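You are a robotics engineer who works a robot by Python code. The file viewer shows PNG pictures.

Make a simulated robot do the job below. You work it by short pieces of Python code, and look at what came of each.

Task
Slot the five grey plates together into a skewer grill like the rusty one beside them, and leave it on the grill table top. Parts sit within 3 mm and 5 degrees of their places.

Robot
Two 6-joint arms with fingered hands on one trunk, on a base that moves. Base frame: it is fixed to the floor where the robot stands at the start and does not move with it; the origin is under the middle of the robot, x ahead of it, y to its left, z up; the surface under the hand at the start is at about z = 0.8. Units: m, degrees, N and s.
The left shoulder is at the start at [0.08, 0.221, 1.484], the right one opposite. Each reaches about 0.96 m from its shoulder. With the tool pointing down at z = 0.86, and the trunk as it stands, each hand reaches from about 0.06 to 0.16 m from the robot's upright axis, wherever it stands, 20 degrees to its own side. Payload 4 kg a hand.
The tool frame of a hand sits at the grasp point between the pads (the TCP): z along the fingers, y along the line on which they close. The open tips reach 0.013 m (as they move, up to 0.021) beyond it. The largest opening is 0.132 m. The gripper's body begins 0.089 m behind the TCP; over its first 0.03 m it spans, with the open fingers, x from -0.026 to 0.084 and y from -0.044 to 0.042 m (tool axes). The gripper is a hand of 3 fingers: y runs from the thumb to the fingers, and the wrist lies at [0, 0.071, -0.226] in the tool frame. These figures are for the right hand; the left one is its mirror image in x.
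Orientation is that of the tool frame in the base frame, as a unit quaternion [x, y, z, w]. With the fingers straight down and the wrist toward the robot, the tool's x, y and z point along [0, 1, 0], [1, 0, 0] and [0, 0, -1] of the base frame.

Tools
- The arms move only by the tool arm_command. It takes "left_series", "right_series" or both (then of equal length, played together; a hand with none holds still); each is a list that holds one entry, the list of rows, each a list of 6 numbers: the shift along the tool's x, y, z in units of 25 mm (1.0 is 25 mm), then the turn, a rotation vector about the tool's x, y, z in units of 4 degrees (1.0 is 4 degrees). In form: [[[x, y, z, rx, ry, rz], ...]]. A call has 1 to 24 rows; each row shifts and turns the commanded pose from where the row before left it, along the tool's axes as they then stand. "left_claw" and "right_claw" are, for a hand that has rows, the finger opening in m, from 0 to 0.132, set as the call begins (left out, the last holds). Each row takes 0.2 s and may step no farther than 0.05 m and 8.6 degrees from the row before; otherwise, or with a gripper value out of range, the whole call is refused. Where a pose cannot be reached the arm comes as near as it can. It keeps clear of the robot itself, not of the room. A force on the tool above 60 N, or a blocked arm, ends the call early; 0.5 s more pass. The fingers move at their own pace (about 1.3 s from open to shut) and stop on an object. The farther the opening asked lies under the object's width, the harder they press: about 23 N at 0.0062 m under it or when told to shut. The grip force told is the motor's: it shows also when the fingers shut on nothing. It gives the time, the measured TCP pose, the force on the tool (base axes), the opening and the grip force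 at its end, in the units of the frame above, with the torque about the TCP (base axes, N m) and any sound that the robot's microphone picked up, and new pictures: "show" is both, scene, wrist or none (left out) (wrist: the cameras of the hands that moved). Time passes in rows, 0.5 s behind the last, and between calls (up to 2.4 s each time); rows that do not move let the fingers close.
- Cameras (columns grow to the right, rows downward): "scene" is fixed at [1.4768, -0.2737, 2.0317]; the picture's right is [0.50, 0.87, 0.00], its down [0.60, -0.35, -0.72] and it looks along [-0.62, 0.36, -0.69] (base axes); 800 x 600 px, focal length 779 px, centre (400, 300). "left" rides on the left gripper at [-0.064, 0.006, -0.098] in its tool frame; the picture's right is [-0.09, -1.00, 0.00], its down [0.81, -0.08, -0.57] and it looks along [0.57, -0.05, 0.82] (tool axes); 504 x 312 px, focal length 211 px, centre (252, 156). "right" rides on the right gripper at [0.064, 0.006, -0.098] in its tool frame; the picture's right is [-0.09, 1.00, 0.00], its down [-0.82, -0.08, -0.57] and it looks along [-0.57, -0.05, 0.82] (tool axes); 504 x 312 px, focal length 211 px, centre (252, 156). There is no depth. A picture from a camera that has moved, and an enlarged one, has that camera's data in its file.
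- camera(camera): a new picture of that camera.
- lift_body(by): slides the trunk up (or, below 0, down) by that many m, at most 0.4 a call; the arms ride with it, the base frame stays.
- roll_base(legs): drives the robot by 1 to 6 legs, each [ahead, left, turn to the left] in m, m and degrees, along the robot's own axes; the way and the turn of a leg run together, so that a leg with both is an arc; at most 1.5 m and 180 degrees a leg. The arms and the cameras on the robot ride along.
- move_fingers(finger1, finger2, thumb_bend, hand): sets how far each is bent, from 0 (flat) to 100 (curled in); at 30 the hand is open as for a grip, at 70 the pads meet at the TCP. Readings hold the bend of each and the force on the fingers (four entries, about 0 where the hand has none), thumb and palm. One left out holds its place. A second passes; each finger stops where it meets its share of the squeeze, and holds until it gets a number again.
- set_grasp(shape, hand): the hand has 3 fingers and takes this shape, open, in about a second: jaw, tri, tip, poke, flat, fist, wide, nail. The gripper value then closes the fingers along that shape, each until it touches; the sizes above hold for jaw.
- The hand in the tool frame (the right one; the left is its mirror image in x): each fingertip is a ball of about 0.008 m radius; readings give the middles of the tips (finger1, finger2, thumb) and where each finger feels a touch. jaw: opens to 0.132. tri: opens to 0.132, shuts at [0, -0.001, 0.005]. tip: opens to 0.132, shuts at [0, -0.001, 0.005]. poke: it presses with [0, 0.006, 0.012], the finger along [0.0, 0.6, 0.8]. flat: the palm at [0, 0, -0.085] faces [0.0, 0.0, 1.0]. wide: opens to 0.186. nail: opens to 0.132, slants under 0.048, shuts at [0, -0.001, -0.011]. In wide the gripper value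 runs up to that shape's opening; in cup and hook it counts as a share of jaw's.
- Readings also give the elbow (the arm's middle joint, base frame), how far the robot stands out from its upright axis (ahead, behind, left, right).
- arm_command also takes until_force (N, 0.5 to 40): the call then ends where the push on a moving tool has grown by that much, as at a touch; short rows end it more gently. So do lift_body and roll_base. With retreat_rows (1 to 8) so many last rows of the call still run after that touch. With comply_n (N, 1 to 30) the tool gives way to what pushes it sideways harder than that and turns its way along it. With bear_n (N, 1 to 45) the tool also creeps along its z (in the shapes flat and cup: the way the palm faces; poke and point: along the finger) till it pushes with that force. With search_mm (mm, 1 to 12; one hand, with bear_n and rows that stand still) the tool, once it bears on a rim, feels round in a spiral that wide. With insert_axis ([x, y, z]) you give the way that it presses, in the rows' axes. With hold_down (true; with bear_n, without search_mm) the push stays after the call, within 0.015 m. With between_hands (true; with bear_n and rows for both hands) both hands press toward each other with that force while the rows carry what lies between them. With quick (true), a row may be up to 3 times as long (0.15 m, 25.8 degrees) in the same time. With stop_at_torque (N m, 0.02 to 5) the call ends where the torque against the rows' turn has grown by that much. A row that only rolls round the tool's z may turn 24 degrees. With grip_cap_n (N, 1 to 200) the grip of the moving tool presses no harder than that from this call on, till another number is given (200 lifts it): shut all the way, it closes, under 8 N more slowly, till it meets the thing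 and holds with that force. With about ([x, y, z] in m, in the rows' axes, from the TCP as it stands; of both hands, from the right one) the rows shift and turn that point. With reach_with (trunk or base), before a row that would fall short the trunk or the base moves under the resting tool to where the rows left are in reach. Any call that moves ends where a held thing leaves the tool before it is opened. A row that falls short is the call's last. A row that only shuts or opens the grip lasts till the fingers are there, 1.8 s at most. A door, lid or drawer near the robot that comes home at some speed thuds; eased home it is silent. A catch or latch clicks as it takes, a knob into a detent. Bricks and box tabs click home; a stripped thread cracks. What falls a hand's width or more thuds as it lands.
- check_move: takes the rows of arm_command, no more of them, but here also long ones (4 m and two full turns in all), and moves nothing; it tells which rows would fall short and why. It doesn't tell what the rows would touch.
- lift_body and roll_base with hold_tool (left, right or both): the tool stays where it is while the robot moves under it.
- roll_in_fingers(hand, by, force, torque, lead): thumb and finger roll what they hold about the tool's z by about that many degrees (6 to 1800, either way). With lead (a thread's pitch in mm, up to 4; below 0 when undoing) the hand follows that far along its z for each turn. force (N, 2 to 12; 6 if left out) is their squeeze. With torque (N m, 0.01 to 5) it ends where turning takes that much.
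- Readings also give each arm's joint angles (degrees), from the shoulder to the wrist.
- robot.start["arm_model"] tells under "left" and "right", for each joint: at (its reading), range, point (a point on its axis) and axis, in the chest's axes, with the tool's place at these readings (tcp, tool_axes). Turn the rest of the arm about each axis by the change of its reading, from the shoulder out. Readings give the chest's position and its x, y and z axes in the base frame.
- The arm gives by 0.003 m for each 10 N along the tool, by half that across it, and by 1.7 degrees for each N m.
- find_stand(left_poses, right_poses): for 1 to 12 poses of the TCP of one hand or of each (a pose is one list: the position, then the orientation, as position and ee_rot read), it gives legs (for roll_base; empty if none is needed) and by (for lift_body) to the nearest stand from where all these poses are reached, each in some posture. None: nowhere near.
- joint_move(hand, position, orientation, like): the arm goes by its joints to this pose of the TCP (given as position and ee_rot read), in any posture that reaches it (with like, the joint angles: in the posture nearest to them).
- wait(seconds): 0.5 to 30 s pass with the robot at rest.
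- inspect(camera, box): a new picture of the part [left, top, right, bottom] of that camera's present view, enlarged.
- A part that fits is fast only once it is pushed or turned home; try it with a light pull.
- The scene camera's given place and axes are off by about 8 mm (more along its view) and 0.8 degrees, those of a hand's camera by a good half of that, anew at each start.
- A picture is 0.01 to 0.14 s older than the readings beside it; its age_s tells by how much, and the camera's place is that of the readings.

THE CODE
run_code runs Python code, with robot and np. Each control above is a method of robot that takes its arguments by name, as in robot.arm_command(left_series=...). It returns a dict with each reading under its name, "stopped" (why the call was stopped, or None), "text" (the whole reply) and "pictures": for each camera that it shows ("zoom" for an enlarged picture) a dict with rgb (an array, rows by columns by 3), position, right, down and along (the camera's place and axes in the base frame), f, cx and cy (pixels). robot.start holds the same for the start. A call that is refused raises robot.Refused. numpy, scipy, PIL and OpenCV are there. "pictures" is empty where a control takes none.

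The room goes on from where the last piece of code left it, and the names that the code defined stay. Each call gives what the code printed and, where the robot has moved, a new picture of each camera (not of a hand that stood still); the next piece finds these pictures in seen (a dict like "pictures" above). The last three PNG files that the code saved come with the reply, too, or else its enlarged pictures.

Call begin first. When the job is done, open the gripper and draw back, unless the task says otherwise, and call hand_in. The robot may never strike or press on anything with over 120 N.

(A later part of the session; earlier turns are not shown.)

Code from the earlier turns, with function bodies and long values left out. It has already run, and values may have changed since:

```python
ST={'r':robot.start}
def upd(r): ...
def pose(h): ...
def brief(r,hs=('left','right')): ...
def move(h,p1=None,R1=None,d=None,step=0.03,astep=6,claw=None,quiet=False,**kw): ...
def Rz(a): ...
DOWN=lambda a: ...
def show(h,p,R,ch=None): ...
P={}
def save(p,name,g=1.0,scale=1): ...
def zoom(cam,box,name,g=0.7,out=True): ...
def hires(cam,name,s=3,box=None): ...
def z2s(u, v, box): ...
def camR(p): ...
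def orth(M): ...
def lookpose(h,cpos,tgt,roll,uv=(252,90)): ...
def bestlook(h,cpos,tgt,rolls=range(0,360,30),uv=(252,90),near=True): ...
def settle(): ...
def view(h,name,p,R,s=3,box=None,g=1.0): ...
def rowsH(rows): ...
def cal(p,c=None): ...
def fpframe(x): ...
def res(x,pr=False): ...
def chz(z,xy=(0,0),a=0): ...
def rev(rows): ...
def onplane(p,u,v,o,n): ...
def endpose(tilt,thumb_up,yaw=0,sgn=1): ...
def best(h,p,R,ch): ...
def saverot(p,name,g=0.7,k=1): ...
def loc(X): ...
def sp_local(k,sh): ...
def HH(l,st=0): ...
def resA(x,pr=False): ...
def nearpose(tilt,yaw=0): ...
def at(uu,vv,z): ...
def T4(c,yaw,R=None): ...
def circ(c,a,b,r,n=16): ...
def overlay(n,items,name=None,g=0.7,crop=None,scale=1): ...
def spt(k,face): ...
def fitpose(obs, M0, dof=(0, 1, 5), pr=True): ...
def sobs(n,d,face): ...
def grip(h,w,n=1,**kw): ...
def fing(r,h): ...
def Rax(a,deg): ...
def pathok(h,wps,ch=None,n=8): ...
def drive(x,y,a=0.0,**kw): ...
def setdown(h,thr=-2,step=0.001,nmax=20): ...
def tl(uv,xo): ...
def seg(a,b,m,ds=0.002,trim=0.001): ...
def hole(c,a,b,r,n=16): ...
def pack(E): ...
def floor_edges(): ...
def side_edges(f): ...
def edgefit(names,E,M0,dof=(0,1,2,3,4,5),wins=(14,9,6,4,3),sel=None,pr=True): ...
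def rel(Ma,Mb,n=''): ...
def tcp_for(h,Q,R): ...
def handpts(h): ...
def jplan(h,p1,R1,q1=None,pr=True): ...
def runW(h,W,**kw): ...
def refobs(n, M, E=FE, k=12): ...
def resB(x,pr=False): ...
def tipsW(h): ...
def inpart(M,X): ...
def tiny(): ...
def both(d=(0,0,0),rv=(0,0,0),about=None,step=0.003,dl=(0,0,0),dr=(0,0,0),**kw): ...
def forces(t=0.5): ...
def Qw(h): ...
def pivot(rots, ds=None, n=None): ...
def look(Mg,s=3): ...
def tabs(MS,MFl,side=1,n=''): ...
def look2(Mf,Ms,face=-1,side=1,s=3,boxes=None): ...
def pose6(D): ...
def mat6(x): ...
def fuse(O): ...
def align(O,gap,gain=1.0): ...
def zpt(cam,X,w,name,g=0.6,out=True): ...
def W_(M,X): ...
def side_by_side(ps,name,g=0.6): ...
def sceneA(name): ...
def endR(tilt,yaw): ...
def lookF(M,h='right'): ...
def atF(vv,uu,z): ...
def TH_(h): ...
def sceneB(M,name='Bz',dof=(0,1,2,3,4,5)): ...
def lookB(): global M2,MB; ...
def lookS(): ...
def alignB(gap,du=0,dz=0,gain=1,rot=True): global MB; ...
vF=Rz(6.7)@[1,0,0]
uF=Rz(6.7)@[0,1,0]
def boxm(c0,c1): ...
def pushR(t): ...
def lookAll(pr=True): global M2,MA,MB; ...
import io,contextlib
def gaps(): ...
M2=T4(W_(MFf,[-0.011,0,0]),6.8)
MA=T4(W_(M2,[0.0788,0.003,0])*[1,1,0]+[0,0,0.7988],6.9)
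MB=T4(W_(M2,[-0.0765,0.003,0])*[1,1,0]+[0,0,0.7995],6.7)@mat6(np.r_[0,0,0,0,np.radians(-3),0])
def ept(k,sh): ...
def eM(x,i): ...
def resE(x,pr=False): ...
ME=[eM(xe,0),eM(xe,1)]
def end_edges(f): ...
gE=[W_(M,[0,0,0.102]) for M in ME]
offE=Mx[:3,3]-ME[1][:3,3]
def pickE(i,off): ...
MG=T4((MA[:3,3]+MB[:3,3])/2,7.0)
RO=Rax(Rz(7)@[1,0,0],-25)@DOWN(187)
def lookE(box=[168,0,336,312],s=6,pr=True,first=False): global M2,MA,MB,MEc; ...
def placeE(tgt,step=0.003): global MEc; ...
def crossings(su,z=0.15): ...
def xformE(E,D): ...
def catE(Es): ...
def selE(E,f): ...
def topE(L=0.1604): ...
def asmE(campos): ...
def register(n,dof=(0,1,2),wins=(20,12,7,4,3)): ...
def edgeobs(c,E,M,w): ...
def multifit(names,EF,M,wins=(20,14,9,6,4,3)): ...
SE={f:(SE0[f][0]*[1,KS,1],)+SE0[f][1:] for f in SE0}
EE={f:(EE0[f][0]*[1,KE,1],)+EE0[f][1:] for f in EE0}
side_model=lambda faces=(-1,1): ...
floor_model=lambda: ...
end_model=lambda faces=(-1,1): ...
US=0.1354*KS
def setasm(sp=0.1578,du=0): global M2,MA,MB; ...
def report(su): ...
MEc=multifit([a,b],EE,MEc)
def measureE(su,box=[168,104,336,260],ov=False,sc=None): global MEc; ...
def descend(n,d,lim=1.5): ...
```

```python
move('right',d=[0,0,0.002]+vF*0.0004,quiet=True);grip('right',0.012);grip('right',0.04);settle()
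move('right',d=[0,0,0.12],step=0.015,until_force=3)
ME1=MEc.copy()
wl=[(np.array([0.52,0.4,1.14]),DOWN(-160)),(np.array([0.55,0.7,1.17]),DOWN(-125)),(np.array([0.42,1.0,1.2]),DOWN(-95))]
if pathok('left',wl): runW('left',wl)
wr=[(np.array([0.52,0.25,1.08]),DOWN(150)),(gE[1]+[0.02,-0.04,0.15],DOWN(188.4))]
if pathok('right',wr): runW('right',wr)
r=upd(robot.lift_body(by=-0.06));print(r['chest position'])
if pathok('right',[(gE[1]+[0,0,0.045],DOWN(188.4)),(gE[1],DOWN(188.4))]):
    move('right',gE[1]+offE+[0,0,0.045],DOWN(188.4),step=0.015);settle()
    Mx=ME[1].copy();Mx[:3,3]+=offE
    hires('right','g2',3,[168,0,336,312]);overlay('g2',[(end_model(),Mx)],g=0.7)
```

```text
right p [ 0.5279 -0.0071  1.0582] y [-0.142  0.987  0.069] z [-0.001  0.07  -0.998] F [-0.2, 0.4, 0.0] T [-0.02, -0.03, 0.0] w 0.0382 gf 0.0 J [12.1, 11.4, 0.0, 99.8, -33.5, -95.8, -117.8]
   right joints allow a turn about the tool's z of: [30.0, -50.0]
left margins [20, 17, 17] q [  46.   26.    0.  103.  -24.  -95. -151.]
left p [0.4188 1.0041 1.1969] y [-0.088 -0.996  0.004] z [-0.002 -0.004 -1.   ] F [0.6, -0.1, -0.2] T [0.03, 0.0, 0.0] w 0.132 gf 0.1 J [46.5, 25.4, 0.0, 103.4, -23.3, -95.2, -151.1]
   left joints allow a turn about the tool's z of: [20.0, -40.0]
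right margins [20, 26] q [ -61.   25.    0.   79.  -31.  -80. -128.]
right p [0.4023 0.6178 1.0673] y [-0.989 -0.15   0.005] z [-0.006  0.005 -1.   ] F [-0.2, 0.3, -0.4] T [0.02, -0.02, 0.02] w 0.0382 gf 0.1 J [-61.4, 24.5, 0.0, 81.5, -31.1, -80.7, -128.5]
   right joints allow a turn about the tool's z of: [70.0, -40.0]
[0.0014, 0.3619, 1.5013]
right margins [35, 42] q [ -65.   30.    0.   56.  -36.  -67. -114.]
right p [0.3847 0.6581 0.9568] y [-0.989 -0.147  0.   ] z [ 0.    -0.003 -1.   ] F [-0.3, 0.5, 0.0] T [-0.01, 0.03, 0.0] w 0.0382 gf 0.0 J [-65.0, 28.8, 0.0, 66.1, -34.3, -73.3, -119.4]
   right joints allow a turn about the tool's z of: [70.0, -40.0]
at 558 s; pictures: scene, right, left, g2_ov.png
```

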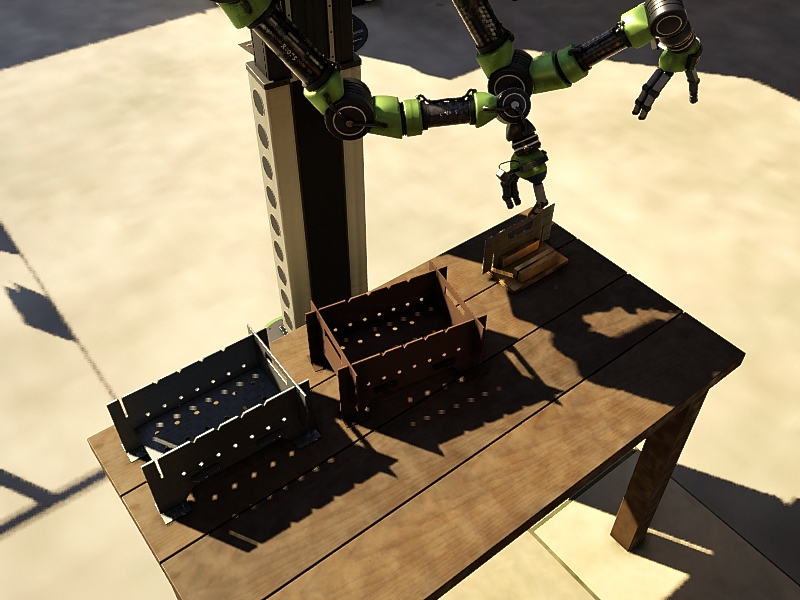

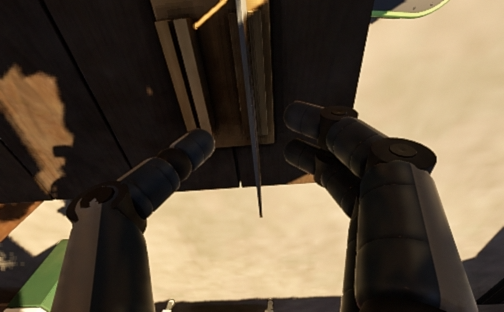

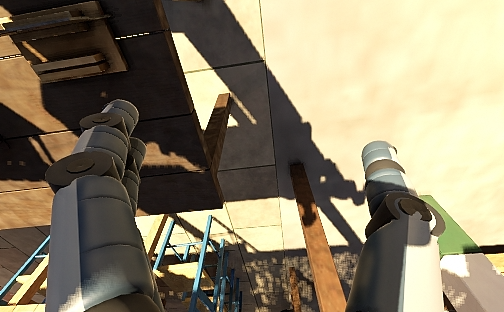

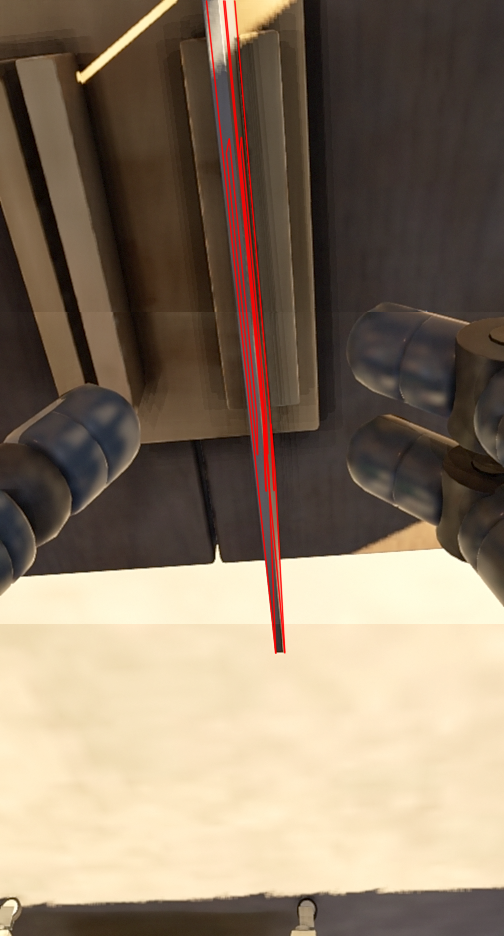

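```python
GE=pickE(1,offE)
r=ST['r']
if -7<r['right_mean force'][2]<-3:
    move('right',d=[0,0,0.08],step=0.015,quiet=True)
    r=upd(robot.lift_body(by=0.06));print(r['chest position'])
    wr=[(np.array([0.48,0.60,1.11]),DOWN(188)),(np.array([0.52,0.25,1.11]),DOWN(150)),(np.array([0.56,-0.006,1.10]),DOWN(97))]
    if pathok('right',wr):
        for p,R in wr: r=move('right',p,R,step=0.02,astep=3,quiet=True)
        wl=[(np.array([0.55,0.7,1.15]),DOWN(-125)),(np.array([0.53,0.4,1.12]),DOWN(-160)),(W_(MG,[0,-0.135+0.22,0.25])+[0,0.27,0],RO)]
        if pathok('left',wl):
            runW('left',wl);drive(0.0,0.356-0.27);r=settle();brief(r)
```

```text
right p [0.3828 0.6585 0.9133] y [-0.989 -0.147  0.   ] z [ 0.    -0.003 -1.   ] F [0.6, 0.1, -0.6] T [0.01, 0.01, 0.01] w 0.0382 gf 0.1 J [-65.1, 29.6, 0.0, 57.7, -35.9, -67.2, -114.6]
   right joints allow a turn about the tool's z of: [50.0, -40.0]
  tips [[0.012, 0.006, 0.0052], [-0.0122, 0.0055, 0.0038], [0.0008, -0.0078, 0.0029]] bend [71.0, 71.0, 73.0] ff [10.2, 10.5, 0.1, 0.0, 20.3, 0.0] mean [-0.49, -0.05, -1.59]
plate in tool [-0.0015  0.0004  0.1033]
  tips [[0.012, 0.006, 0.0052], [-0.0122, 0.0055, 0.0038], [0.0008, -0.0078, 0.0029]] bend [71.0, 71.0, 73.0] ff [10.3, 10.4, 0.1, 0.0, 20.3, 0.1] mean [-0.23, 0.03, -4.84]
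  tips [[0.012, 0.006, 0.0052], [-0.0122, 0.0055, 0.0038], [0.0008, -0.0078, 0.0029]] bend [71.0, 71.0, 73.0] ff [10.3, 10.5, 0.1, 0.0, 20.4, 0.0] mean [-0.58, -0.01, -4.73]
[0.0018, 0.3609, 1.5616]
right margins [30, 23, 15] q [   9.   18.    0.   96.  -39.  -99. -118.]
left margins [18, 20, 26] q [ -37.   14.    0.   90.  -14.  -60. -125.]
left p [0.5353 0.2129 1.0532] y [-0.992 -0.124 -0.   ] z [ 0.052 -0.416 -0.908] F [-0.4, -0.2, -0.8] T [-0.03, 0.01, 0.01] w 0.132 gf 0.0 J [-37.3, 13.8, 0.0, 91.4, -14.3, -61.1, -125.0]
   left joints allow a turn about the tool's z of: [30.0, -100.0]
[0.0007, 0.0898, 0.1] None
left p [ 0.5382 -0.0583  1.053 ] y [-0.993 -0.121 -0.004] z [ 0.054 -0.418 -0.907] F [0.3, -0.5, 0.2] T [0.0, 0.02, 0.02] w 0.132 gf 0.1 J [-37.2, 13.8, 0.0, 91.4, -14.3, -61.0, -125.0]
right p [ 0.5611 -0.2796  1.1005] y [-0.116  0.993  0.004] z [-0.     0.004 -1.   ] F [0.8, -0.4, -3.8] T [0.02, 0.02, 0.0] w 0.0001 gf 22.9 J [9.4, 17.3, 0.0, 98.3, -38.7, -99.8, -118.2]
at 590 s; pictures: scene, right, left
```

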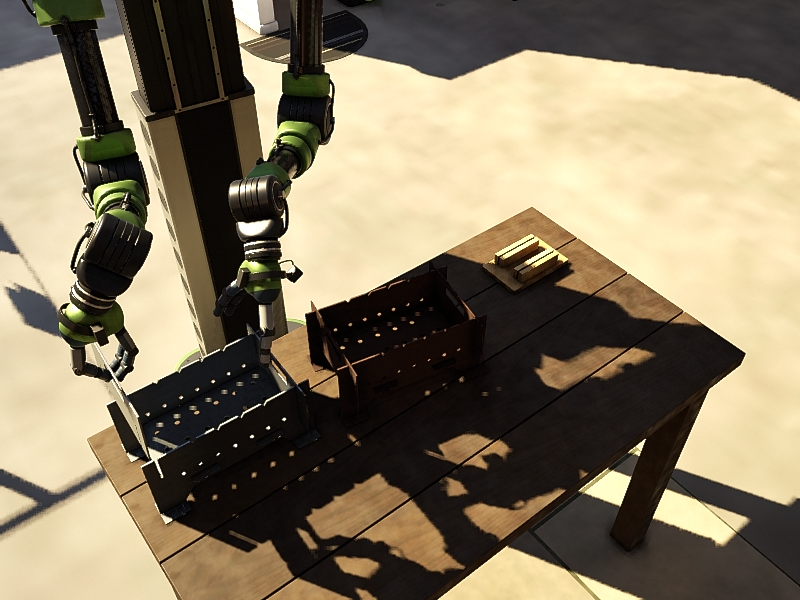

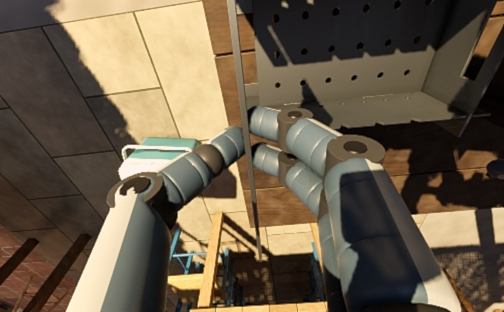

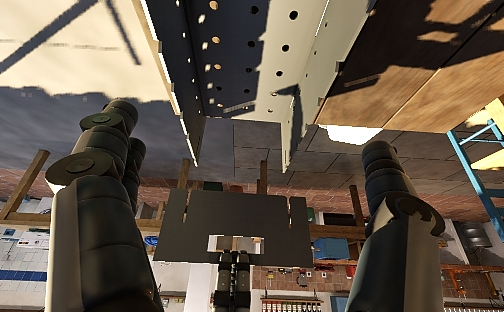

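```python
MEc=TH_('right')@GE
face=lookE([140,130,392,286],first=True)
MG=T4([0.5440,-0.1425,0.7985],6.8);setasm(0.159)
placeE(MG@T4([0,-US,0.158],-90),step=0.004);settle()
BX=[168,52,336,260]
measureE(-1,BX)
for nm in 'AB':
    M=MA if nm=='A' else MB;Mn=multifit(['g1r','zsr'],SE,M,wins=(7,4,3));rel(M,Mn,nm)
    if nm=='A': MA=Mn
    else: MB=Mn
report(-1);print([round(1000*inpart(MB,W_(MA,[0,s*US,0.098]))[0],1) for s in (-1,1)])
overlay('g1r',[(end_model(),MEc),(side_model(),MB),(side_model(),MA),(floor_model(),M2)],g=0.6,crop=(0,300,1008,1200));overlay('zsr',[(end_model(),MEc),(side_model(),MB),(side_model(),MA),(floor_model(),M2)],g=0.6)
```

```text
['g1'] n 281 in 234 med 0.34 pos [ 0.5627 -0.2868  0.9992] zyx [-83.82  -3.44  -0.08]
move vuz mm [ -1.7   4.5 -42.4] rot [3.42 0.31 0.62]
[(261, np.float64(0.45)), (273, np.float64(0.4))]
B mouth dv,du,height over top mm [0.7 4.8 7.1]; A mouth dv,du,height over top mm [1.7 5.  7.4]; zyx [-89.91  -0.62   0.08]
[(155, np.float64(0.3)), (267, np.float64(0.39))]
A rel mm [-0.04 -0.17  0.04] zyx [-0.03  0.02 -0.06]
[(154, np.float64(0.39)), (285, np.float64(0.45))]
B rel mm [-0.57 -0.23 -0.35] zyx [ 0.47  0.1  -0.24]
B mouth dv,du,height over top mm [-0.1  4.3  6.9]; A mouth dv,du,height over top mm [1.8 5.  7.2]; zyx [-89.91  -0.62   0.08]
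[np.float64(158.2), np.float64(160.6)]
at 594 s; pictures: scene, right, none.png, g1r_ov.png, zsr_ov.png
```

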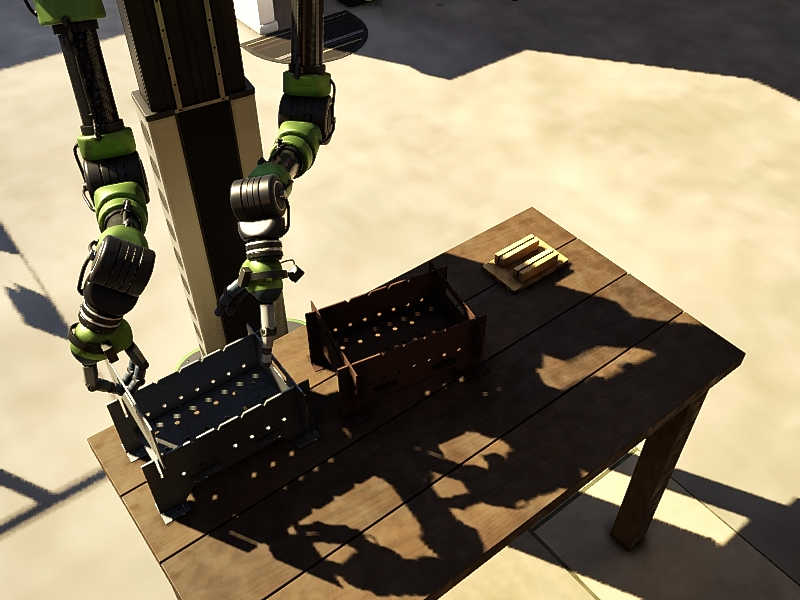

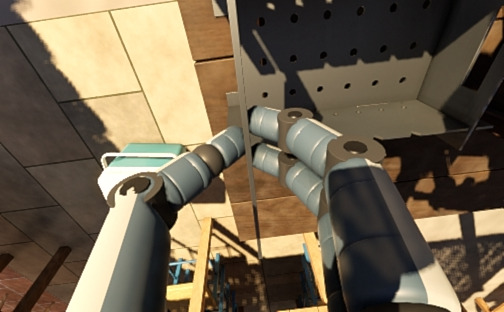

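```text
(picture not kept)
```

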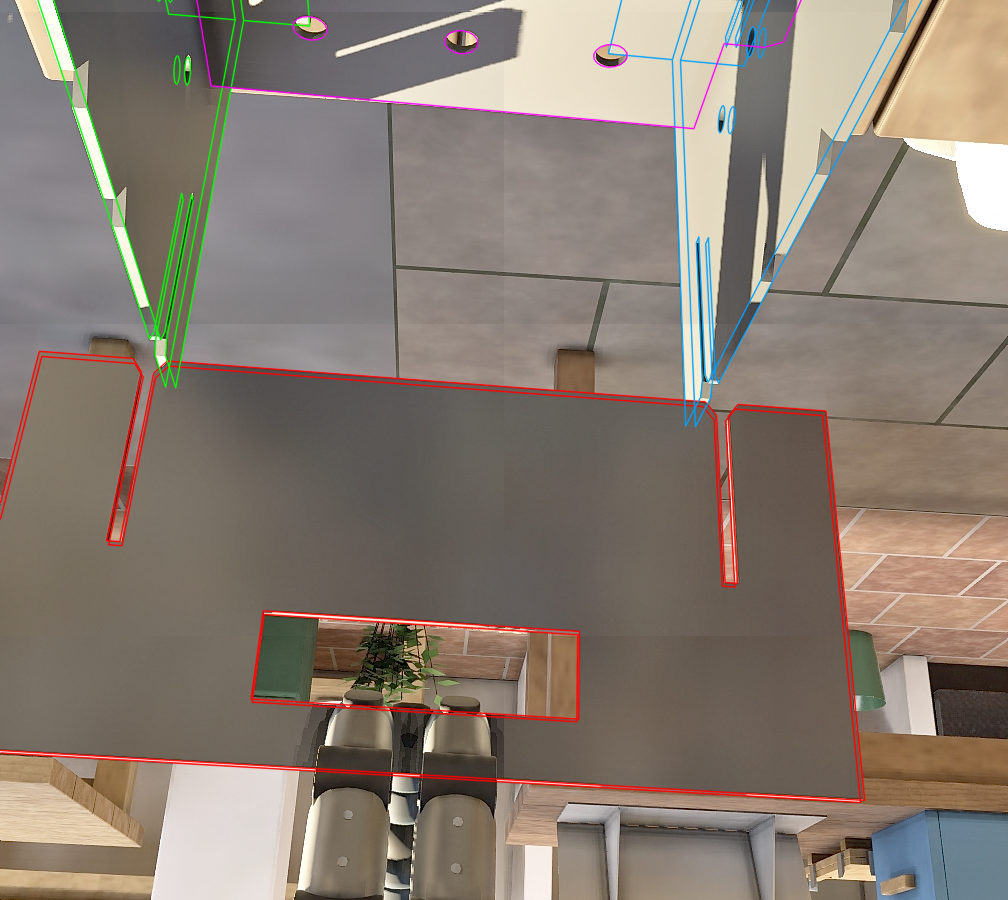

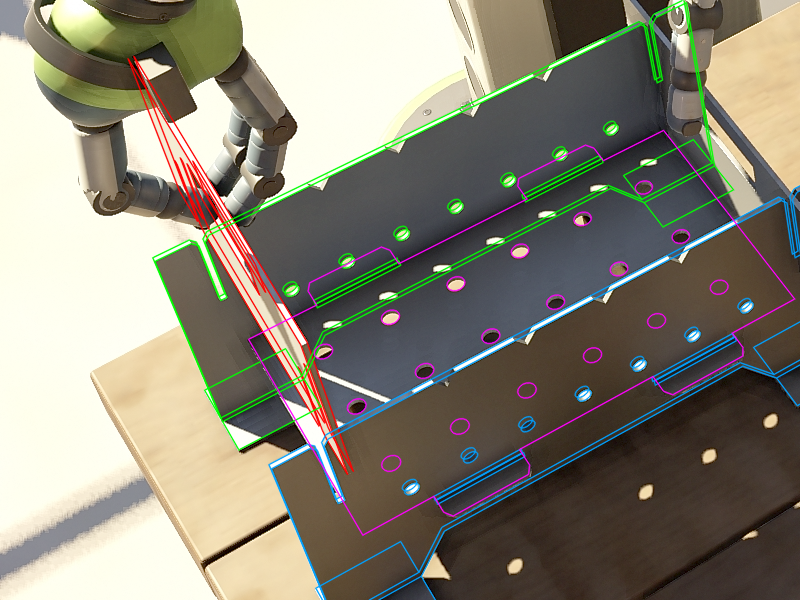

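```python
def slotT(su,hgt):
    a=W_(MA,[0,su*US,0.15]);b=W_(MB,[0,su*US,0.15]);d=a-b;yaw=np.degrees(np.arctan2(d[1],d[0]))
    return T4((a+b)/2+[0,0,hgt],yaw-90)@mat6(np.r_[0,0,0,0,np.radians(-0.2),0])
placeE(slotT(-1,0.003),step=0.002);r=settle();print(r['right_mean force']);measureE(-1,BX)
```

```text
move vuz mm [-0.7 -5.4 -4. ] rot [ 0.41  0.13 -0.24]
[-0.12, 0.14, -4.71]
[(225, np.float64(0.89)), (239, np.float64(1.68))]
B mouth dv,du,height over top mm [-1.7  4.5  3.7]; A mouth dv,du,height over top mm [0.1 0.7 2.2]; zyx [-91.54   1.8   -0.56]
at 595 s; pictures: scene, right, none.png
```

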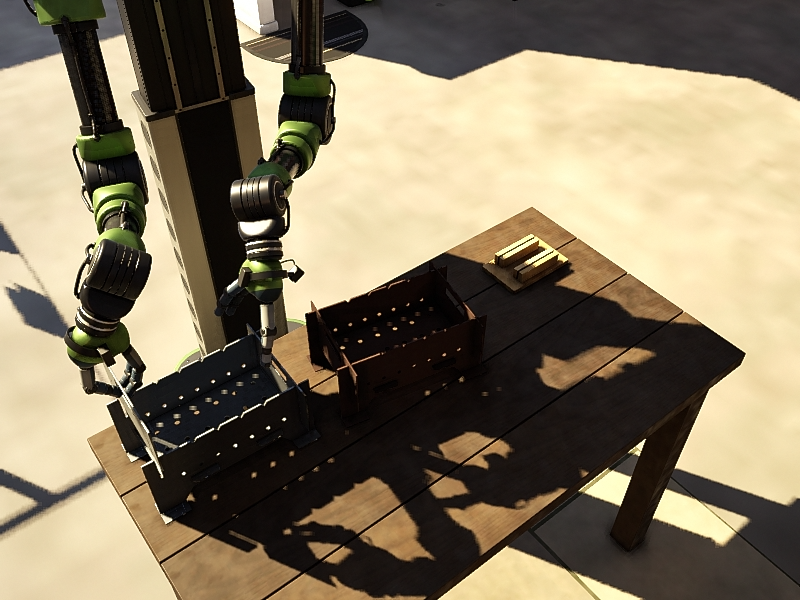

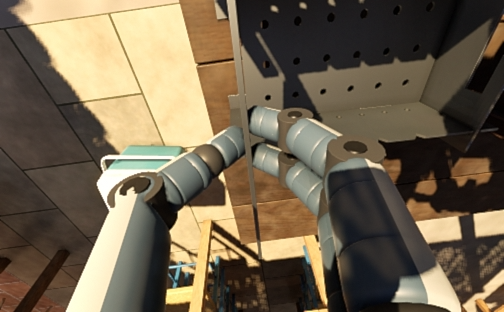

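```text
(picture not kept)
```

```python
M0=slotT(-1,0.003)
MEc=edgefit('g1r',EE[-1],M0,wins=(9,6,4,3));report(-1)
MEc=multifit(['g1r','zsr'],EE,MEc,wins=(4,3,2));report(-1)
q=zpt('scene',W_(MG,[0,-US,0.17]),133,'z6',0.6)
```

```text
['g1r'] n 263 in 234 med 0.31 pos [ 0.5592 -0.2763  0.9515] zyx [-83.24   0.14  -0.41]
B mouth dv,du,height over top mm [-2.  -0.2  3.4]; A mouth dv,du,height over top mm [-0.2  0.1  2.3]; zyx [-90.04   0.14  -0.41]
[(260, np.float64(0.48)), (271, np.float64(0.38))]
B mouth dv,du,height over top mm [-2.2  0.1  3.6]; A mouth dv,du,height over top mm [-0.3  0.8  2.6]; zyx [-89.89  -0.18  -0.35]
at 595 s; pictures: z6.png
```

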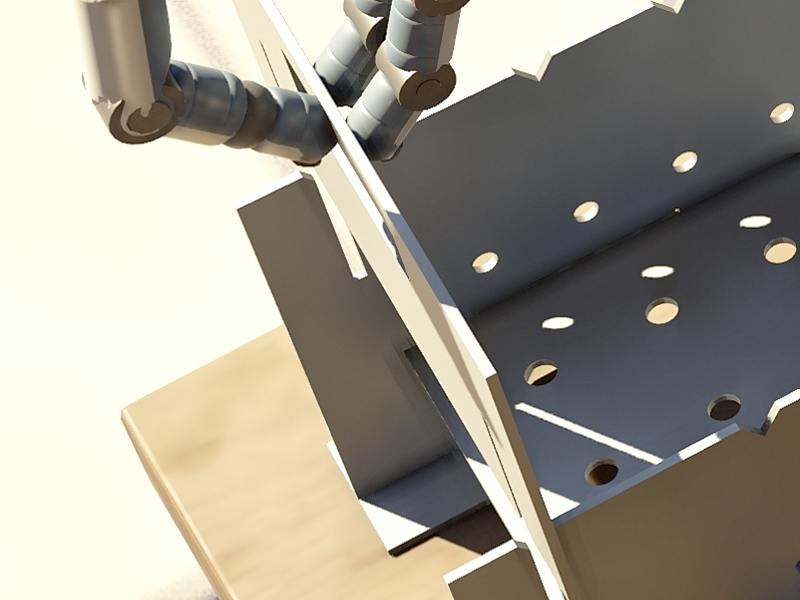

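```python
def measureE2(su,box):
    global MEc
    hires('left','g1',6,box);zpt('scene',W_(MG,[0,su*0.06,0.12]),240,'zs',out=False)
    with contextlib.redirect_stdout(io.StringIO()):
        a=register('g1',(0,1,2));a=register('g1',(0,1,2,3,4,5));b=register('zs',(0,1,2,3,4,5))
    MEc=edgefit(a,EE[-1],MEc,(0,1,2),wins=(16,10),pr=False);MEc=edgefit(a,EE[-1],MEc,wins=(9,6,4,3),pr=False);MEc=multifit([a,b],EE,MEc,wins=(4,3,2));report(su);tiny()
placeE(slotT(-1,0.002),step=0.002);settle()
descend(5,0.003,-1.0)
if ST['r']['right_mean force'][2]<-2: descend(4,0.008,-1.0)
measureE2(-1,BX)
```

```text
move vuz mm [ 0.6 -0.4 -1.1] rot [ 0.02 -0.35 -0.26]
0 1.0504 [ 0.2 -0.  -4.6] [-0.01, -0.01, 0.0]
1 1.0468 [-0.3 -0.2 -4.8] [-0.01, 0.01, -0.01]
2 1.0441 [ 0.   0.5 -4.4] [0.02, -0.01, 0.0]
3 1.0412 [ 0.2 -0.2 -4.8] [0.01, 0.0, 0.02]
4 1.0383 [ 0.   0.  -4.7] [-0.02, -0.02, 0.03]
0 1.0312 [ 0.2  0.1 -4.7] [0.0, 0.03, 0.02]
1 1.0209 [-0.   0.4 -4.7] [0.04, 0.03, -0.01]
2 1.016 [-0.   0.2 -5.1] [-0.01, 0.0, 0.02]
3 1.0076 [ 0.1  0.1 -4.7] [-0.02, -0.01, 0.0]
[(245, np.float64(0.31)), (251, np.float64(0.49))]
B mouth dv,du,height over top mm [ -0.1   0.7 -44.8]; A mouth dv,du,height over top mm [  1.6   0.1 -43.7]; zyx [-90.29   0.53   0.41]
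at 609 s; pictures: scene, right, none.png
```

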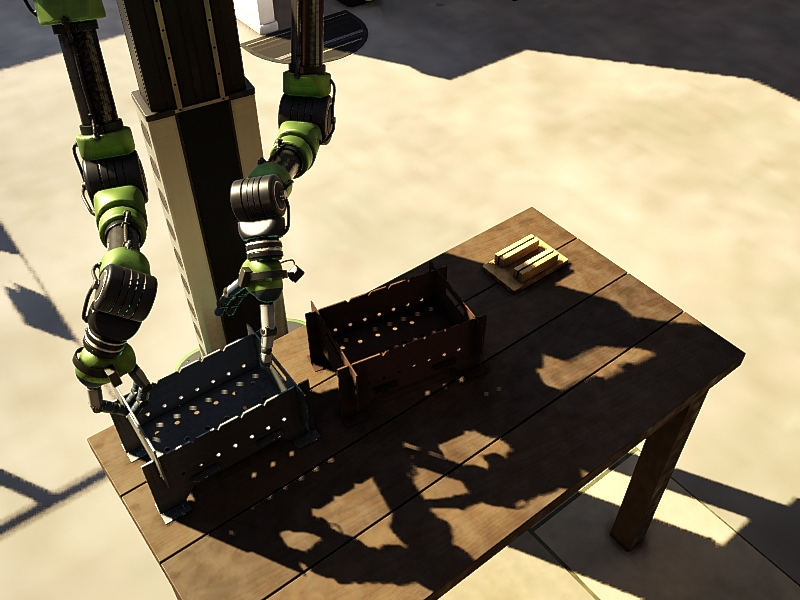

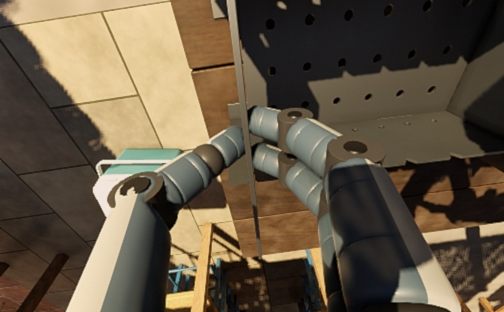

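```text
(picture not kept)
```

```python
move('right',d=-vF*0.0007+[0,0,-0.004],quiet=True);MEc[2,3]-=0.004
descend(10,0.002,10.0);measureE2(-1,BX)
```

```text
0 1.0008 [ 0.  0. -5.] [0.01, -0.02, -0.04]
1 0.9987 [-0.4  1.7 -4.1] [-0.01, 0.01, 0.02]
2 0.9956 [-0.9  0.7 -3.9] [0.0, 0.0, 0.02]
3 0.9949 [-2.8  0.6 -1.3] [0.0, -0.01, 0.02]
4 0.9933 [-4.2  0.3  0.1] [0.0, 0.0, 0.03]
5 0.993 [-6.3  0.3  2.8] [0.01, 0.01, 0.03]
6 0.992 [-6.5 -0.2  5.3] [0.01, -0.04, 0.05]
7 0.9917 [-7.6 -0.3  8.2] [0.01, 0.02, 0.01]
8 0.9915 [-8.5 -0.4 10.1] [-0.03, 0.01, 0.0]
[(229, np.float64(0.42)), (227, np.float64(0.95))]
B mouth dv,du,height over top mm [  0.4   1.1 -62. ]; A mouth dv,du,height over top mm [  2.   -0.8 -56. ]; zyx [-90.71   1.09   2.13]
at 619 s; pictures: scene, right, none.png
```

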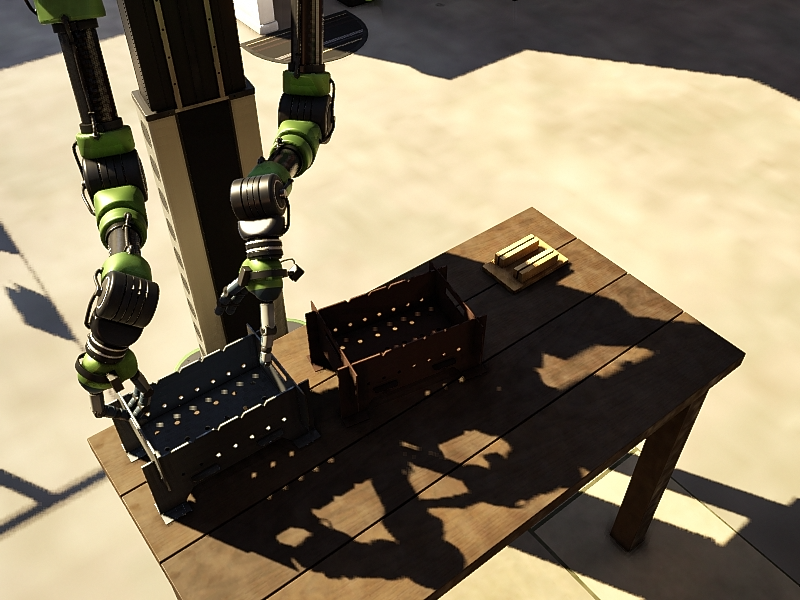

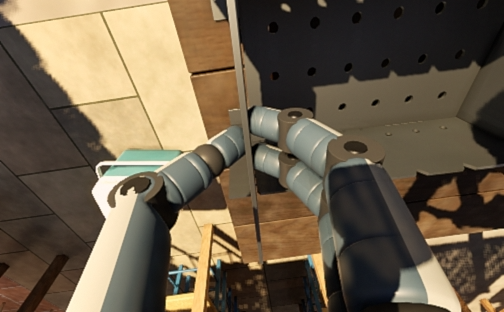

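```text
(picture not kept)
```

```python
for k in range(6):
    move('right',d=[0,0,0.0012]-vF*0.0003,quiet=True);r=upd(robot.wait(seconds=0.5));F=np.array(r['right_mean force'])@Rz(7);print(F.round(1))
    if F[2]<1: break
grip('right',0.01);grip('right',0.03);settle();measureE2(-1,BX)
g=W_(MEc,[0,0.064,0.105-0.016]);print(inpart(MG,g));g=g+[0,0,0.0045]
if pathok('right',[(g,DOWN(96.6))]):
    p0=pose('right')[0];move('right',[g[0],g[1],p0[2]+0.002],DOWN(96.6),step=0.008,astep=1,until_force=3);move('right',g,DOWN(96.6),step=0.004)
```

```text
[-7.2  0.3  9.5]
[-4.5 -0.1  6.3]
[-4.2 -0.   4.7]
[-2.9  0.4 -0.1]
[(223, np.float64(0.48)), (259, np.float64(0.78))]
B mouth dv,du,height over top mm [  0.5   1.  -68.5]; A mouth dv,du,height over top mm [  1.8  -0.8 -56.4]; zyx [-90.68   0.43   4.3 ]
[ 0.0586 -0.1361  0.1813]
right margins [29] q [   7.   24.    0.   68.  -39.  -83. -102.]
right p [ 0.6204 -0.2697  0.9903] y [-0.118  0.993  0.   ] z [-0.004 -0.    -1.   ] F [-0.1, -0.3, 0.9] T [-0.02, 0.02, -0.02] w 0.0308 gf 0.0 J [7.5, 24.0, 0.0, 69.5, -38.8, -83.6, -103.3]
   right joints allow a turn about the tool's z of: [280.0, -60.0]
right p [ 0.6194 -0.2706  0.9866] y [-0.118  0.993  0.   ] z [ 0.  0. -1.] F [0.0, -0.7, 0.5] T [-0.02, 0.03, 0.01] w 0.0308 gf 0.0 J [7.6, 23.7, 0.0, 69.1, -38.9, -82.9, -102.8]
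   right joints allow a turn about the tool's z of: [280.0, -60.0]
at 631 s; pictures: scene, right, none.png
```

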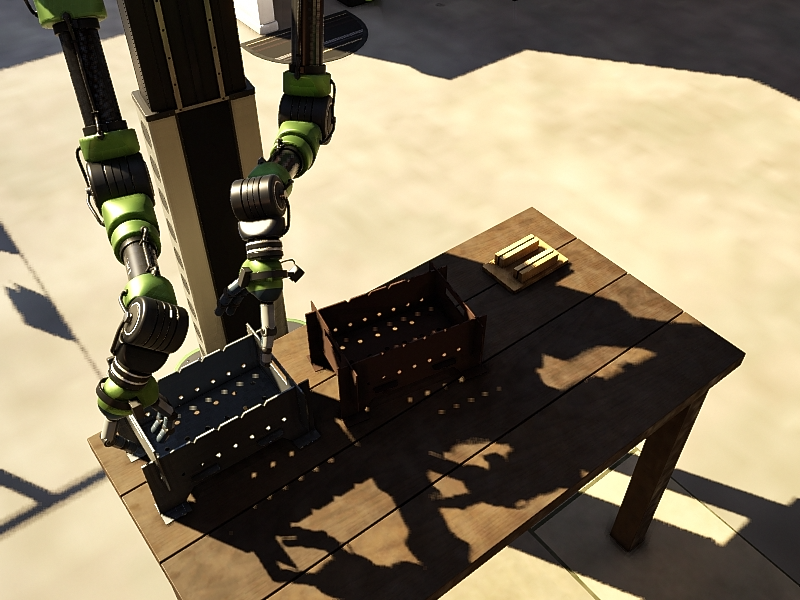

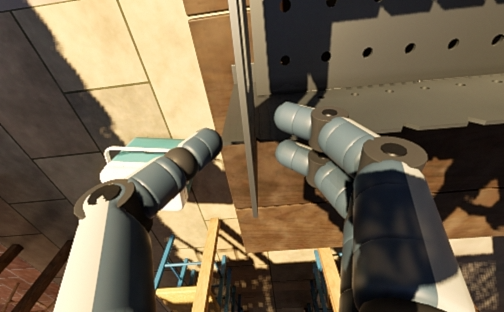

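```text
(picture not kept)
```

```python
grip('right',0.012);grip('right',0.0);r=settle();fing(r,'right')
def press(n,d=0.001,lim=18):
    F=np.array(ST['r']['right_mean force'])@Rz(7)
    for k in range(n):
        lat=np.clip(F[:2]*0.00018,-0.001,0.001)
        move('right',d=vF*lat[0]+uF*lat[1]+[0,0,-d],step=0.002,quiet=True);r=upd(robot.wait(seconds=0.5))
        F=np.array(r['right_mean force'])@Rz(7);print(k,(inpart(MG,r['right_position'])*1000).round(1),F.round(1),r['right_ft_torque'])
        if F[2]>lim: break
press(12);measureE2(-1,BX)
```

```text
tips [[0.0117, 0.0071, 0.0047], [-0.0125, 0.0068, 0.0051], [-0.0002, -0.0079, 0.0033]] bend [70.0, 70.0, 73.0] ff [10.8, 10.8, 0.1, 0.0, 20.6, 0.0] mean [-0.9, 0.91, -1.99]
0 [  59.6 -136.2  186.3] [ 0.   1.  -0.3] [0.04, 0.01, 0.01]
1 [  59.1 -135.5  185.1] [ 1.2 -0.   1.3] [0.05, 0.0, -0.02]
2 [  59.2 -135.7  184.9] [0.4 0.2 3.3] [0.05, 0.0, -0.01]
3 [  59.7 -135.9  181.8] [2.5 0.2 0.1] [-0.01, 0.01, -0.02]
4 [  59.8 -135.7  181.3] [ 2.5  0.7 -0.1] [0.04, 0.03, -0.04]
5 [  59.5 -134.   181.6] [ 2.7  0.5 -0.1] [0.07, 0.01, -0.03]
6 [  60.7 -135.4  180.1] [ 3.3  0.5 -0. ] [0.03, 0.0, -0.01]
7 [  61.7 -135.3  177.1] [ 2.8  0.6 -0.2] [0.07, 0.04, 0.01]
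8 [  60.5 -135.4  176.9] [ 2.3  0.4 -0.2] [0.02, -0.01, 0.01]
9 [  61.3 -136.3  175. ] [1.3 0.5 0.1] [0.05, 0.02, -0.01]
10 [  61.7 -134.8  173.9] [-1.7  0.2 -0.3] [-0.01, 0.04, -0.02]
11 [  61.6 -135.   173.7] [-1.9  0.7  0.3] [0.01, 0.02, -0.01]
[(174, np.float64(0.95)), (152, np.float64(0.97))]
B mouth dv,du,height over top mm [  0.7   1.  -76.6]; A mouth dv,du,height over top mm [  2.2  -3.5 -68.9]; zyx [-91.62   0.84   2.76]
at 647 s; pictures: scene, right, none.png
```

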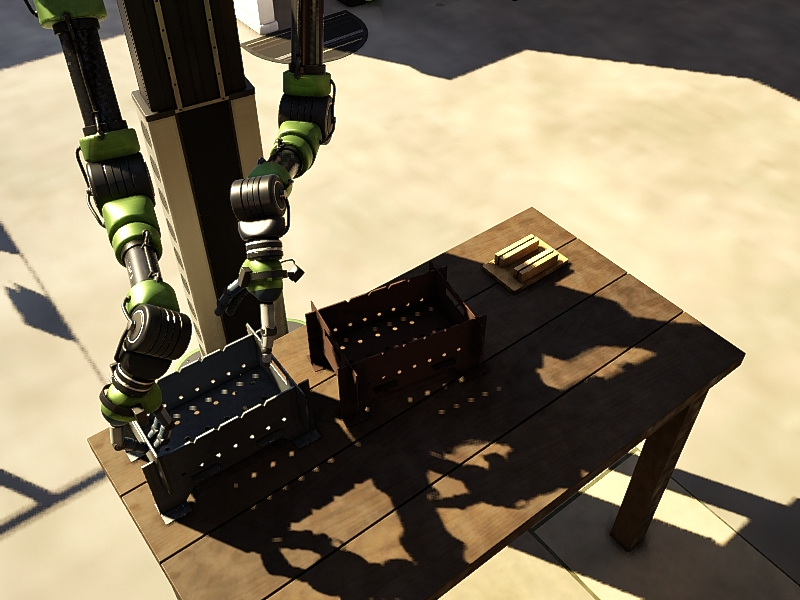

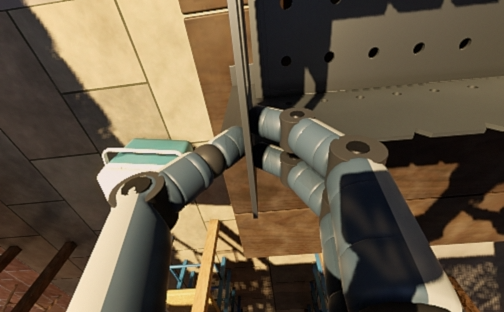

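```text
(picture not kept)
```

```python
print(pose('right')); print(pose('left')); print(US,BX); print(MEc)
print(forces())
```

```text
(array([ 0.6212, -0.2693,  0.9722]), array([[-0.9928, -0.1198,  0.    ],
       [-0.1198,  0.9928,  0.    ],
       [-0.    ,  0.    , -1.    ]]))
(array([ 0.5394, -0.0569,  1.0542]), array([[ 0.1083, -0.9927,  0.0528],
       [-0.9008, -0.1205, -0.4173],
       [ 0.4206, -0.0023, -0.9072]]))
0.1348584 [168, 52, 336, 260]
[[ 0.0903  0.9948 -0.0466  0.5618]
 [-0.9958  0.0895 -0.0189 -0.2774]
 [-0.0147  0.0481  0.9987  0.8759]
 [ 0.      0.      0.      1.    ]]
l Fvuz [-0.3 -0.  -0.2] T [0.04, -0.01, 0.0] ff [0.0, 0.0, 0.0] bend [30.0, 30.0, 30.0] p [0.5394, -0.057, 1.0542]
r Fvuz [-2.   0.7 -0.3] T [0.05, 0.05, -0.02] ff [10.7, 10.0, 20.0] bend [71.0, 71.0, 72.0] p [0.6212, -0.2694, 0.9722]
{'stopped': None, 'text': 'clock: 647.8\nleft_position: [0.5394, -0.057, 1.0542]\nleft_ee_rot: [0.731, -0.648, 0.162, 0.142]\nleft_force: [0.6, -0.8, 0.7]\nleft_mean force: [-0.3, -0.09, -0.23]\nleft_ft_torque: [0.04, -0.01, 0.0]\nleft_grip_width: 0.132\nleft_finger_force: 0.0\nleft_shape: jaw\nleft_bend: [30.0, 30.0, 30.0]\nleft_finger forces: [0.0, 0.0, 0.0, 0.0, 0.0, 0.1]\nleft_fingertips: [[-0.0127, 0.0746, 0.0059], [0.0127, 0.0738, 0.0049], [0.0, -0.0751, 0.0041]]\nleft_joint angles: [-37.2, 13.7, 0.0, 91.4, -14.2, -61.0, -125.0]\nleft_elbow: [0.184, 0.2337, 1.2085]\nright_position: [0.6212, -0.2694, 0.9722]\nright_ee_rot: [-0.06, 0.998, 0.0, 0.0]\nright_force: [-1.4, 0.3, -0.4]\nright_mean force: [-2.08, 0.43, -0.32]\nright_ft_torque: [0.05, 0.05, -0.02]\nright_grip_width: 0.0008\nright_finger_force: 23.1\nright_shape: jaw\nright_bend: [71.0, 71.0, 72.0]\nright_finger forces: [10.7, 10.0, 0.1, 0.0, 20.0, 0.0]\nright_fingertips: [[0.0117, 0.0071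, 0.0047], [-0.0125, 0.0068, 0.0051], [-0.0002, -0.0079, 0.0033]]\nright_touch: [[0.0125, 0.0017, 0.0047], [-0.0107, 0.0017, 0.0051], [-0.0002, -0.0007, 0.0031]]\nright_joint angles: [7.4, 24.4, 0.0, 66.0, -39.1, -81.1, -101.1]\nright_elbow: [0.2673, -0.1545, 1.2334]\ntrunk travel left (down, up): [-0.814, 0.026]\nrobot x, y, heading: [0.0006, 0.0896, 0.1]\nstands out: [0.659, 0.29, 0.32, 0.417]\nchest position: [0.0051, 0.0881, 1.5609]\nchest axes: [[1.0, 0.0015, -0.0027], [-0.0015, 1.0, 0.001], [0.0027, -0.001, 1.0]]', 'clock': 647.8, 'left_position': [0.5394, -0.057, 1.0542], 'left_ee_rot': [0.731, -0.648, 0.162, 0.142], 'left_force': [0.6, -0.8, 0.7], 'left_mean force': [-0.3, -0.09, -0.23], 'left_ft_torque': [0.04, -0.01, 0.0], 'left_grip_width': 0.132, 'left_finger_force': 0.0, 'left_shape': 'jaw', 'left_bend': [30.0, 30.0, 30.0], 'left_finger forces': [0.0, 0.0, 0.0, 0.0, 0.0, 0.1], 'left_fingertips': [[-0.0127, 0.0746, 0.0059], [0.0127, 0.0738, 0.0049], [0.0, -0.0751, 0.0041]], 'left_joint angles': [-37.2, 13.7, 0.0, 91.4, -14.2, -61.0, -125.0], 'left_elbow': [0.184, 0.2337, 1.2085], 'right_position': [0.6212, -0.2694, 0.9722], 'right_ee_rot': [-0.06, 0.998, 0.0, 0.0], 'right_force': [-1.4, 0.3, -0.4], 'right_mean force': [-2.08, 0.43, -0.32], 'right_ft_torque': [0.05, 0.05, -0.02], 'right_grip_width': 0.0008, 'right_finger_force': 23.1, 'right_shape': 'jaw', 'right_bend': [71.0, 71.0, 72.0], 'right_finger forces': [10.7, 10.0, 0.1, 0.0, 20.0, 0.0], 'right_fingertips': [[0.0117, 0.0071, 0.0047], [-0.0125, 0.0068, 0.0051], [-0.0002, -0.0079, 0.0033]], 'right_touch': [[0.0125, 0.0017, 0.0047], [-0.0107, 0.0017, 0.0051], [-0.0002, -0.0007, 0.0031]], 'right_joint angles': [7.4, 24.4, 0.0, 66.0, -39.1, -81.1, -101.1], 'right_elbow': [0.2673, -0.1545, 1.2334], 'trunk travel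 left (down, up)': [-0.814, 0.026], 'robot x, y, heading': [0.0006, 0.0896, 0.1], 'stands out': [0.659, 0.29, 0.32, 0.417], 'chest position': [0.0051, 0.0881, 1.5609], 'chest axes': [[1.0, 0.0015, -0.0027], [-0.0015, 1.0, 0.001], [0.0027, -0.001, 1.0]], 'pictures': {}}
at 648 s; pictures: scene
```

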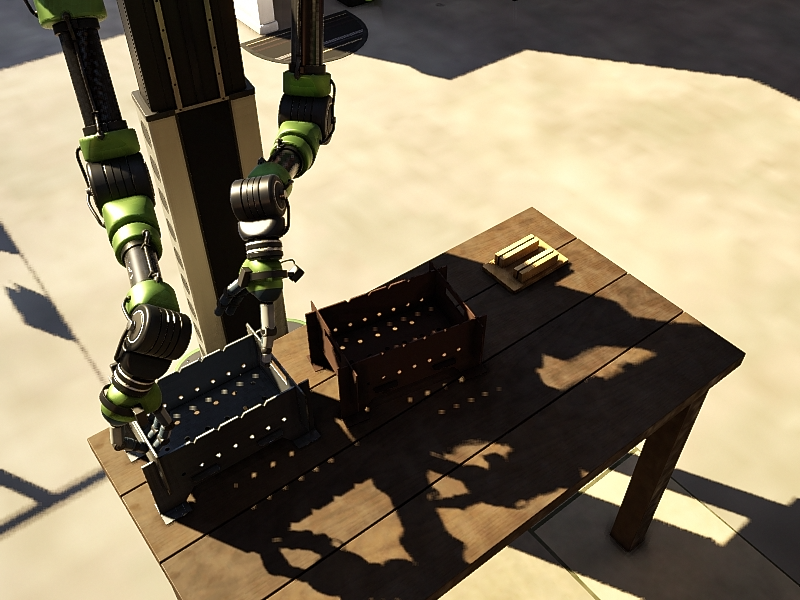

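```python
press(10)
MEc[2,3]-=0.010
measureE2(-1,BX)
q=hires('left','v1',3,[100,20,400,290]) if False else zoom('left',[120,30,390,290],'v1')
zpt('scene',W_(MG,[0,-0.1,0.12]),160,'v2')
```

```text
0 [  61.4 -134.8  173.6] [ 0.7  0.5 -0. ] [0.0, 0.0, 0.01]
1 [  60.6 -135.5  172.4] [ 2.3 -0.1 -0.2] [0.02, 0.07, -0.04]
2 [  60.6 -136.   171.9] [ 3.5  0.5 -0.2] [0.04, 0.03, 0.04]
3 [  60.5 -134.6  171.9] [ 2.7  0.1 -0.4] [0.02, 0.01, -0.05]
4 [  62.1 -135.3  169.4] [ 0.6  0.6 -0.2] [0.01, 0.06, -0.05]
5 [  62.9 -135.2  168.7] [-0.   1.9  0.3] [0.06, 0.03, -0.02]
6 [  62.  -134.4  167.4] [1.  0.6 0.1] [0.02, 0.02, 0.0]
7 [  62.3 -134.4  167. ] [2.1 0.1 0.1] [0.02, 0.01, 0.04]
8 [  62.8 -135.   167. ] [ 1.   0.6 -0.2] [0.01, -0.02, 0.0]
9 [  62.9 -135.6  165.2] [-2.1 -0.1  0.2] [0.05, 0.04, 0.0]
[(225, np.float64(0.36)), (162, np.float64(0.85))]
B mouth dv,du,height over top mm [ -0.2  -0.6 -84.2]; A mouth dv,du,height over top mm [  1.4  -2.9 -79.7]; zyx [-90.87  -0.17   1.57]
at 658 s; pictures: scene, right, none.png, v1.png, v2.png
```

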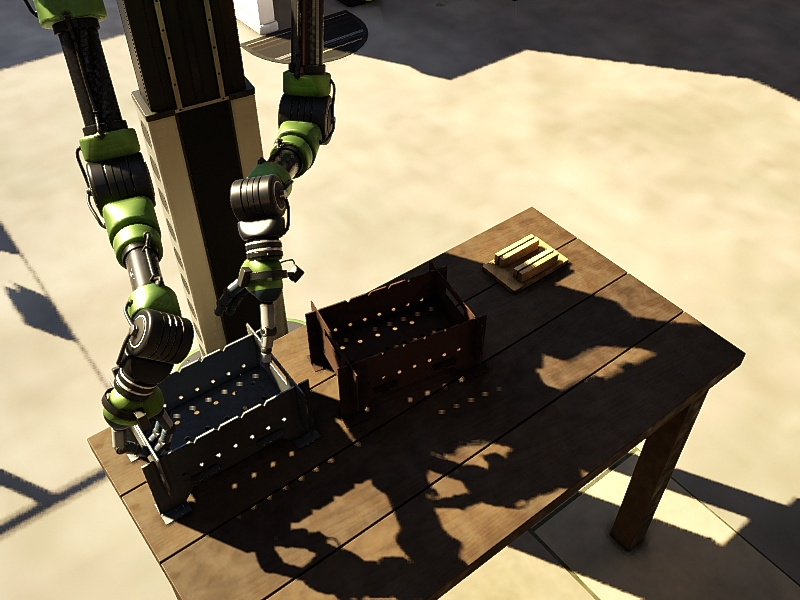

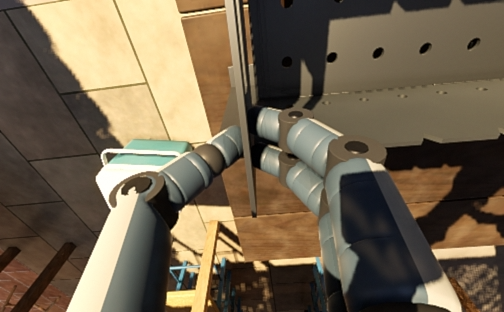

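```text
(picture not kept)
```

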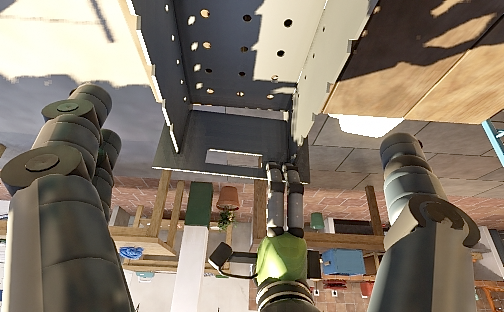

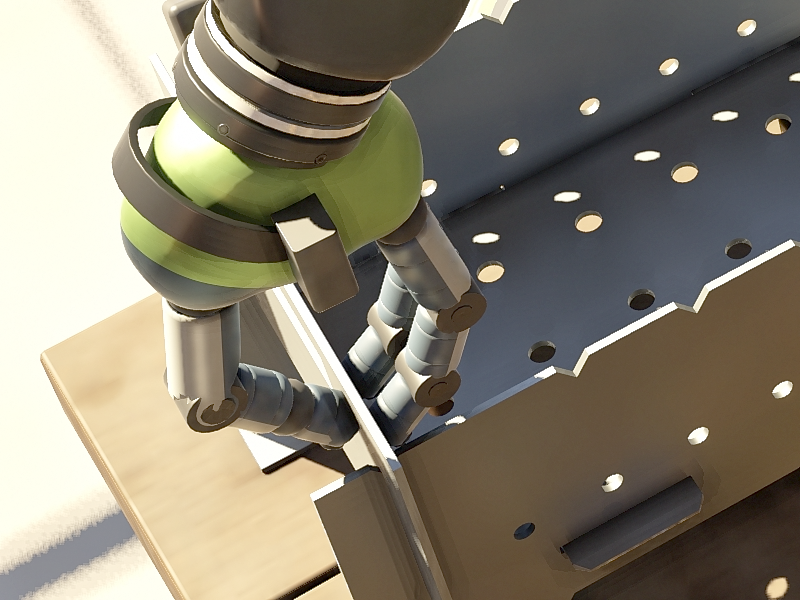

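```python
r=grip('right',0.010,n=3); forces();
r=grip('right',0.03,n=3); forces();
measureE2(-1,BX)
zoom('left',[120,30,390,290],'v1')
zpt('scene',W_(MG,[0,-0.1,0.12]),160,'v2');
```

```text
l Fvuz [-0.3 -0.4 -0.3] T [-0.02, 0.02, 0.0] ff [0.1, 0.0, 0.0] bend [30.0, 30.0, 30.0] p [0.5392, -0.0568, 1.0543]
r Fvuz [-0.8 -0.1  1.3] T [0.0, -0.02, 0.01] ff [0.1, 1.7, 0.1] bend [67.0, 67.0, 67.0] p [0.6235, -0.2665, 0.9641]
l Fvuz [0.1 0.1 0.3] T [-0.03, 0.01, 0.01] ff [0.0, 0.0, 0.0] bend [30.0, 30.0, 30.0] p [0.5395, -0.0568, 1.0543]
r Fvuz [-0.3  0.4  1.2] T [0.02, -0.02, 0.02] ff [0.0, 0.9, 0.0] bend [61.0, 62.0, 61.0] p [0.6221, -0.268, 0.9634]
[(116, np.float64(0.81)), (177, np.float64(1.15))]
B mouth dv,du,height over top mm [ -0.1   5.9 -82.9]; A mouth dv,du,height over top mm [  1.4  -1.5 -84.6]; zyx [-92.72   2.9   -0.61]
at 663 s; pictures: scene, right, none.png, v1.png, v2.png
```

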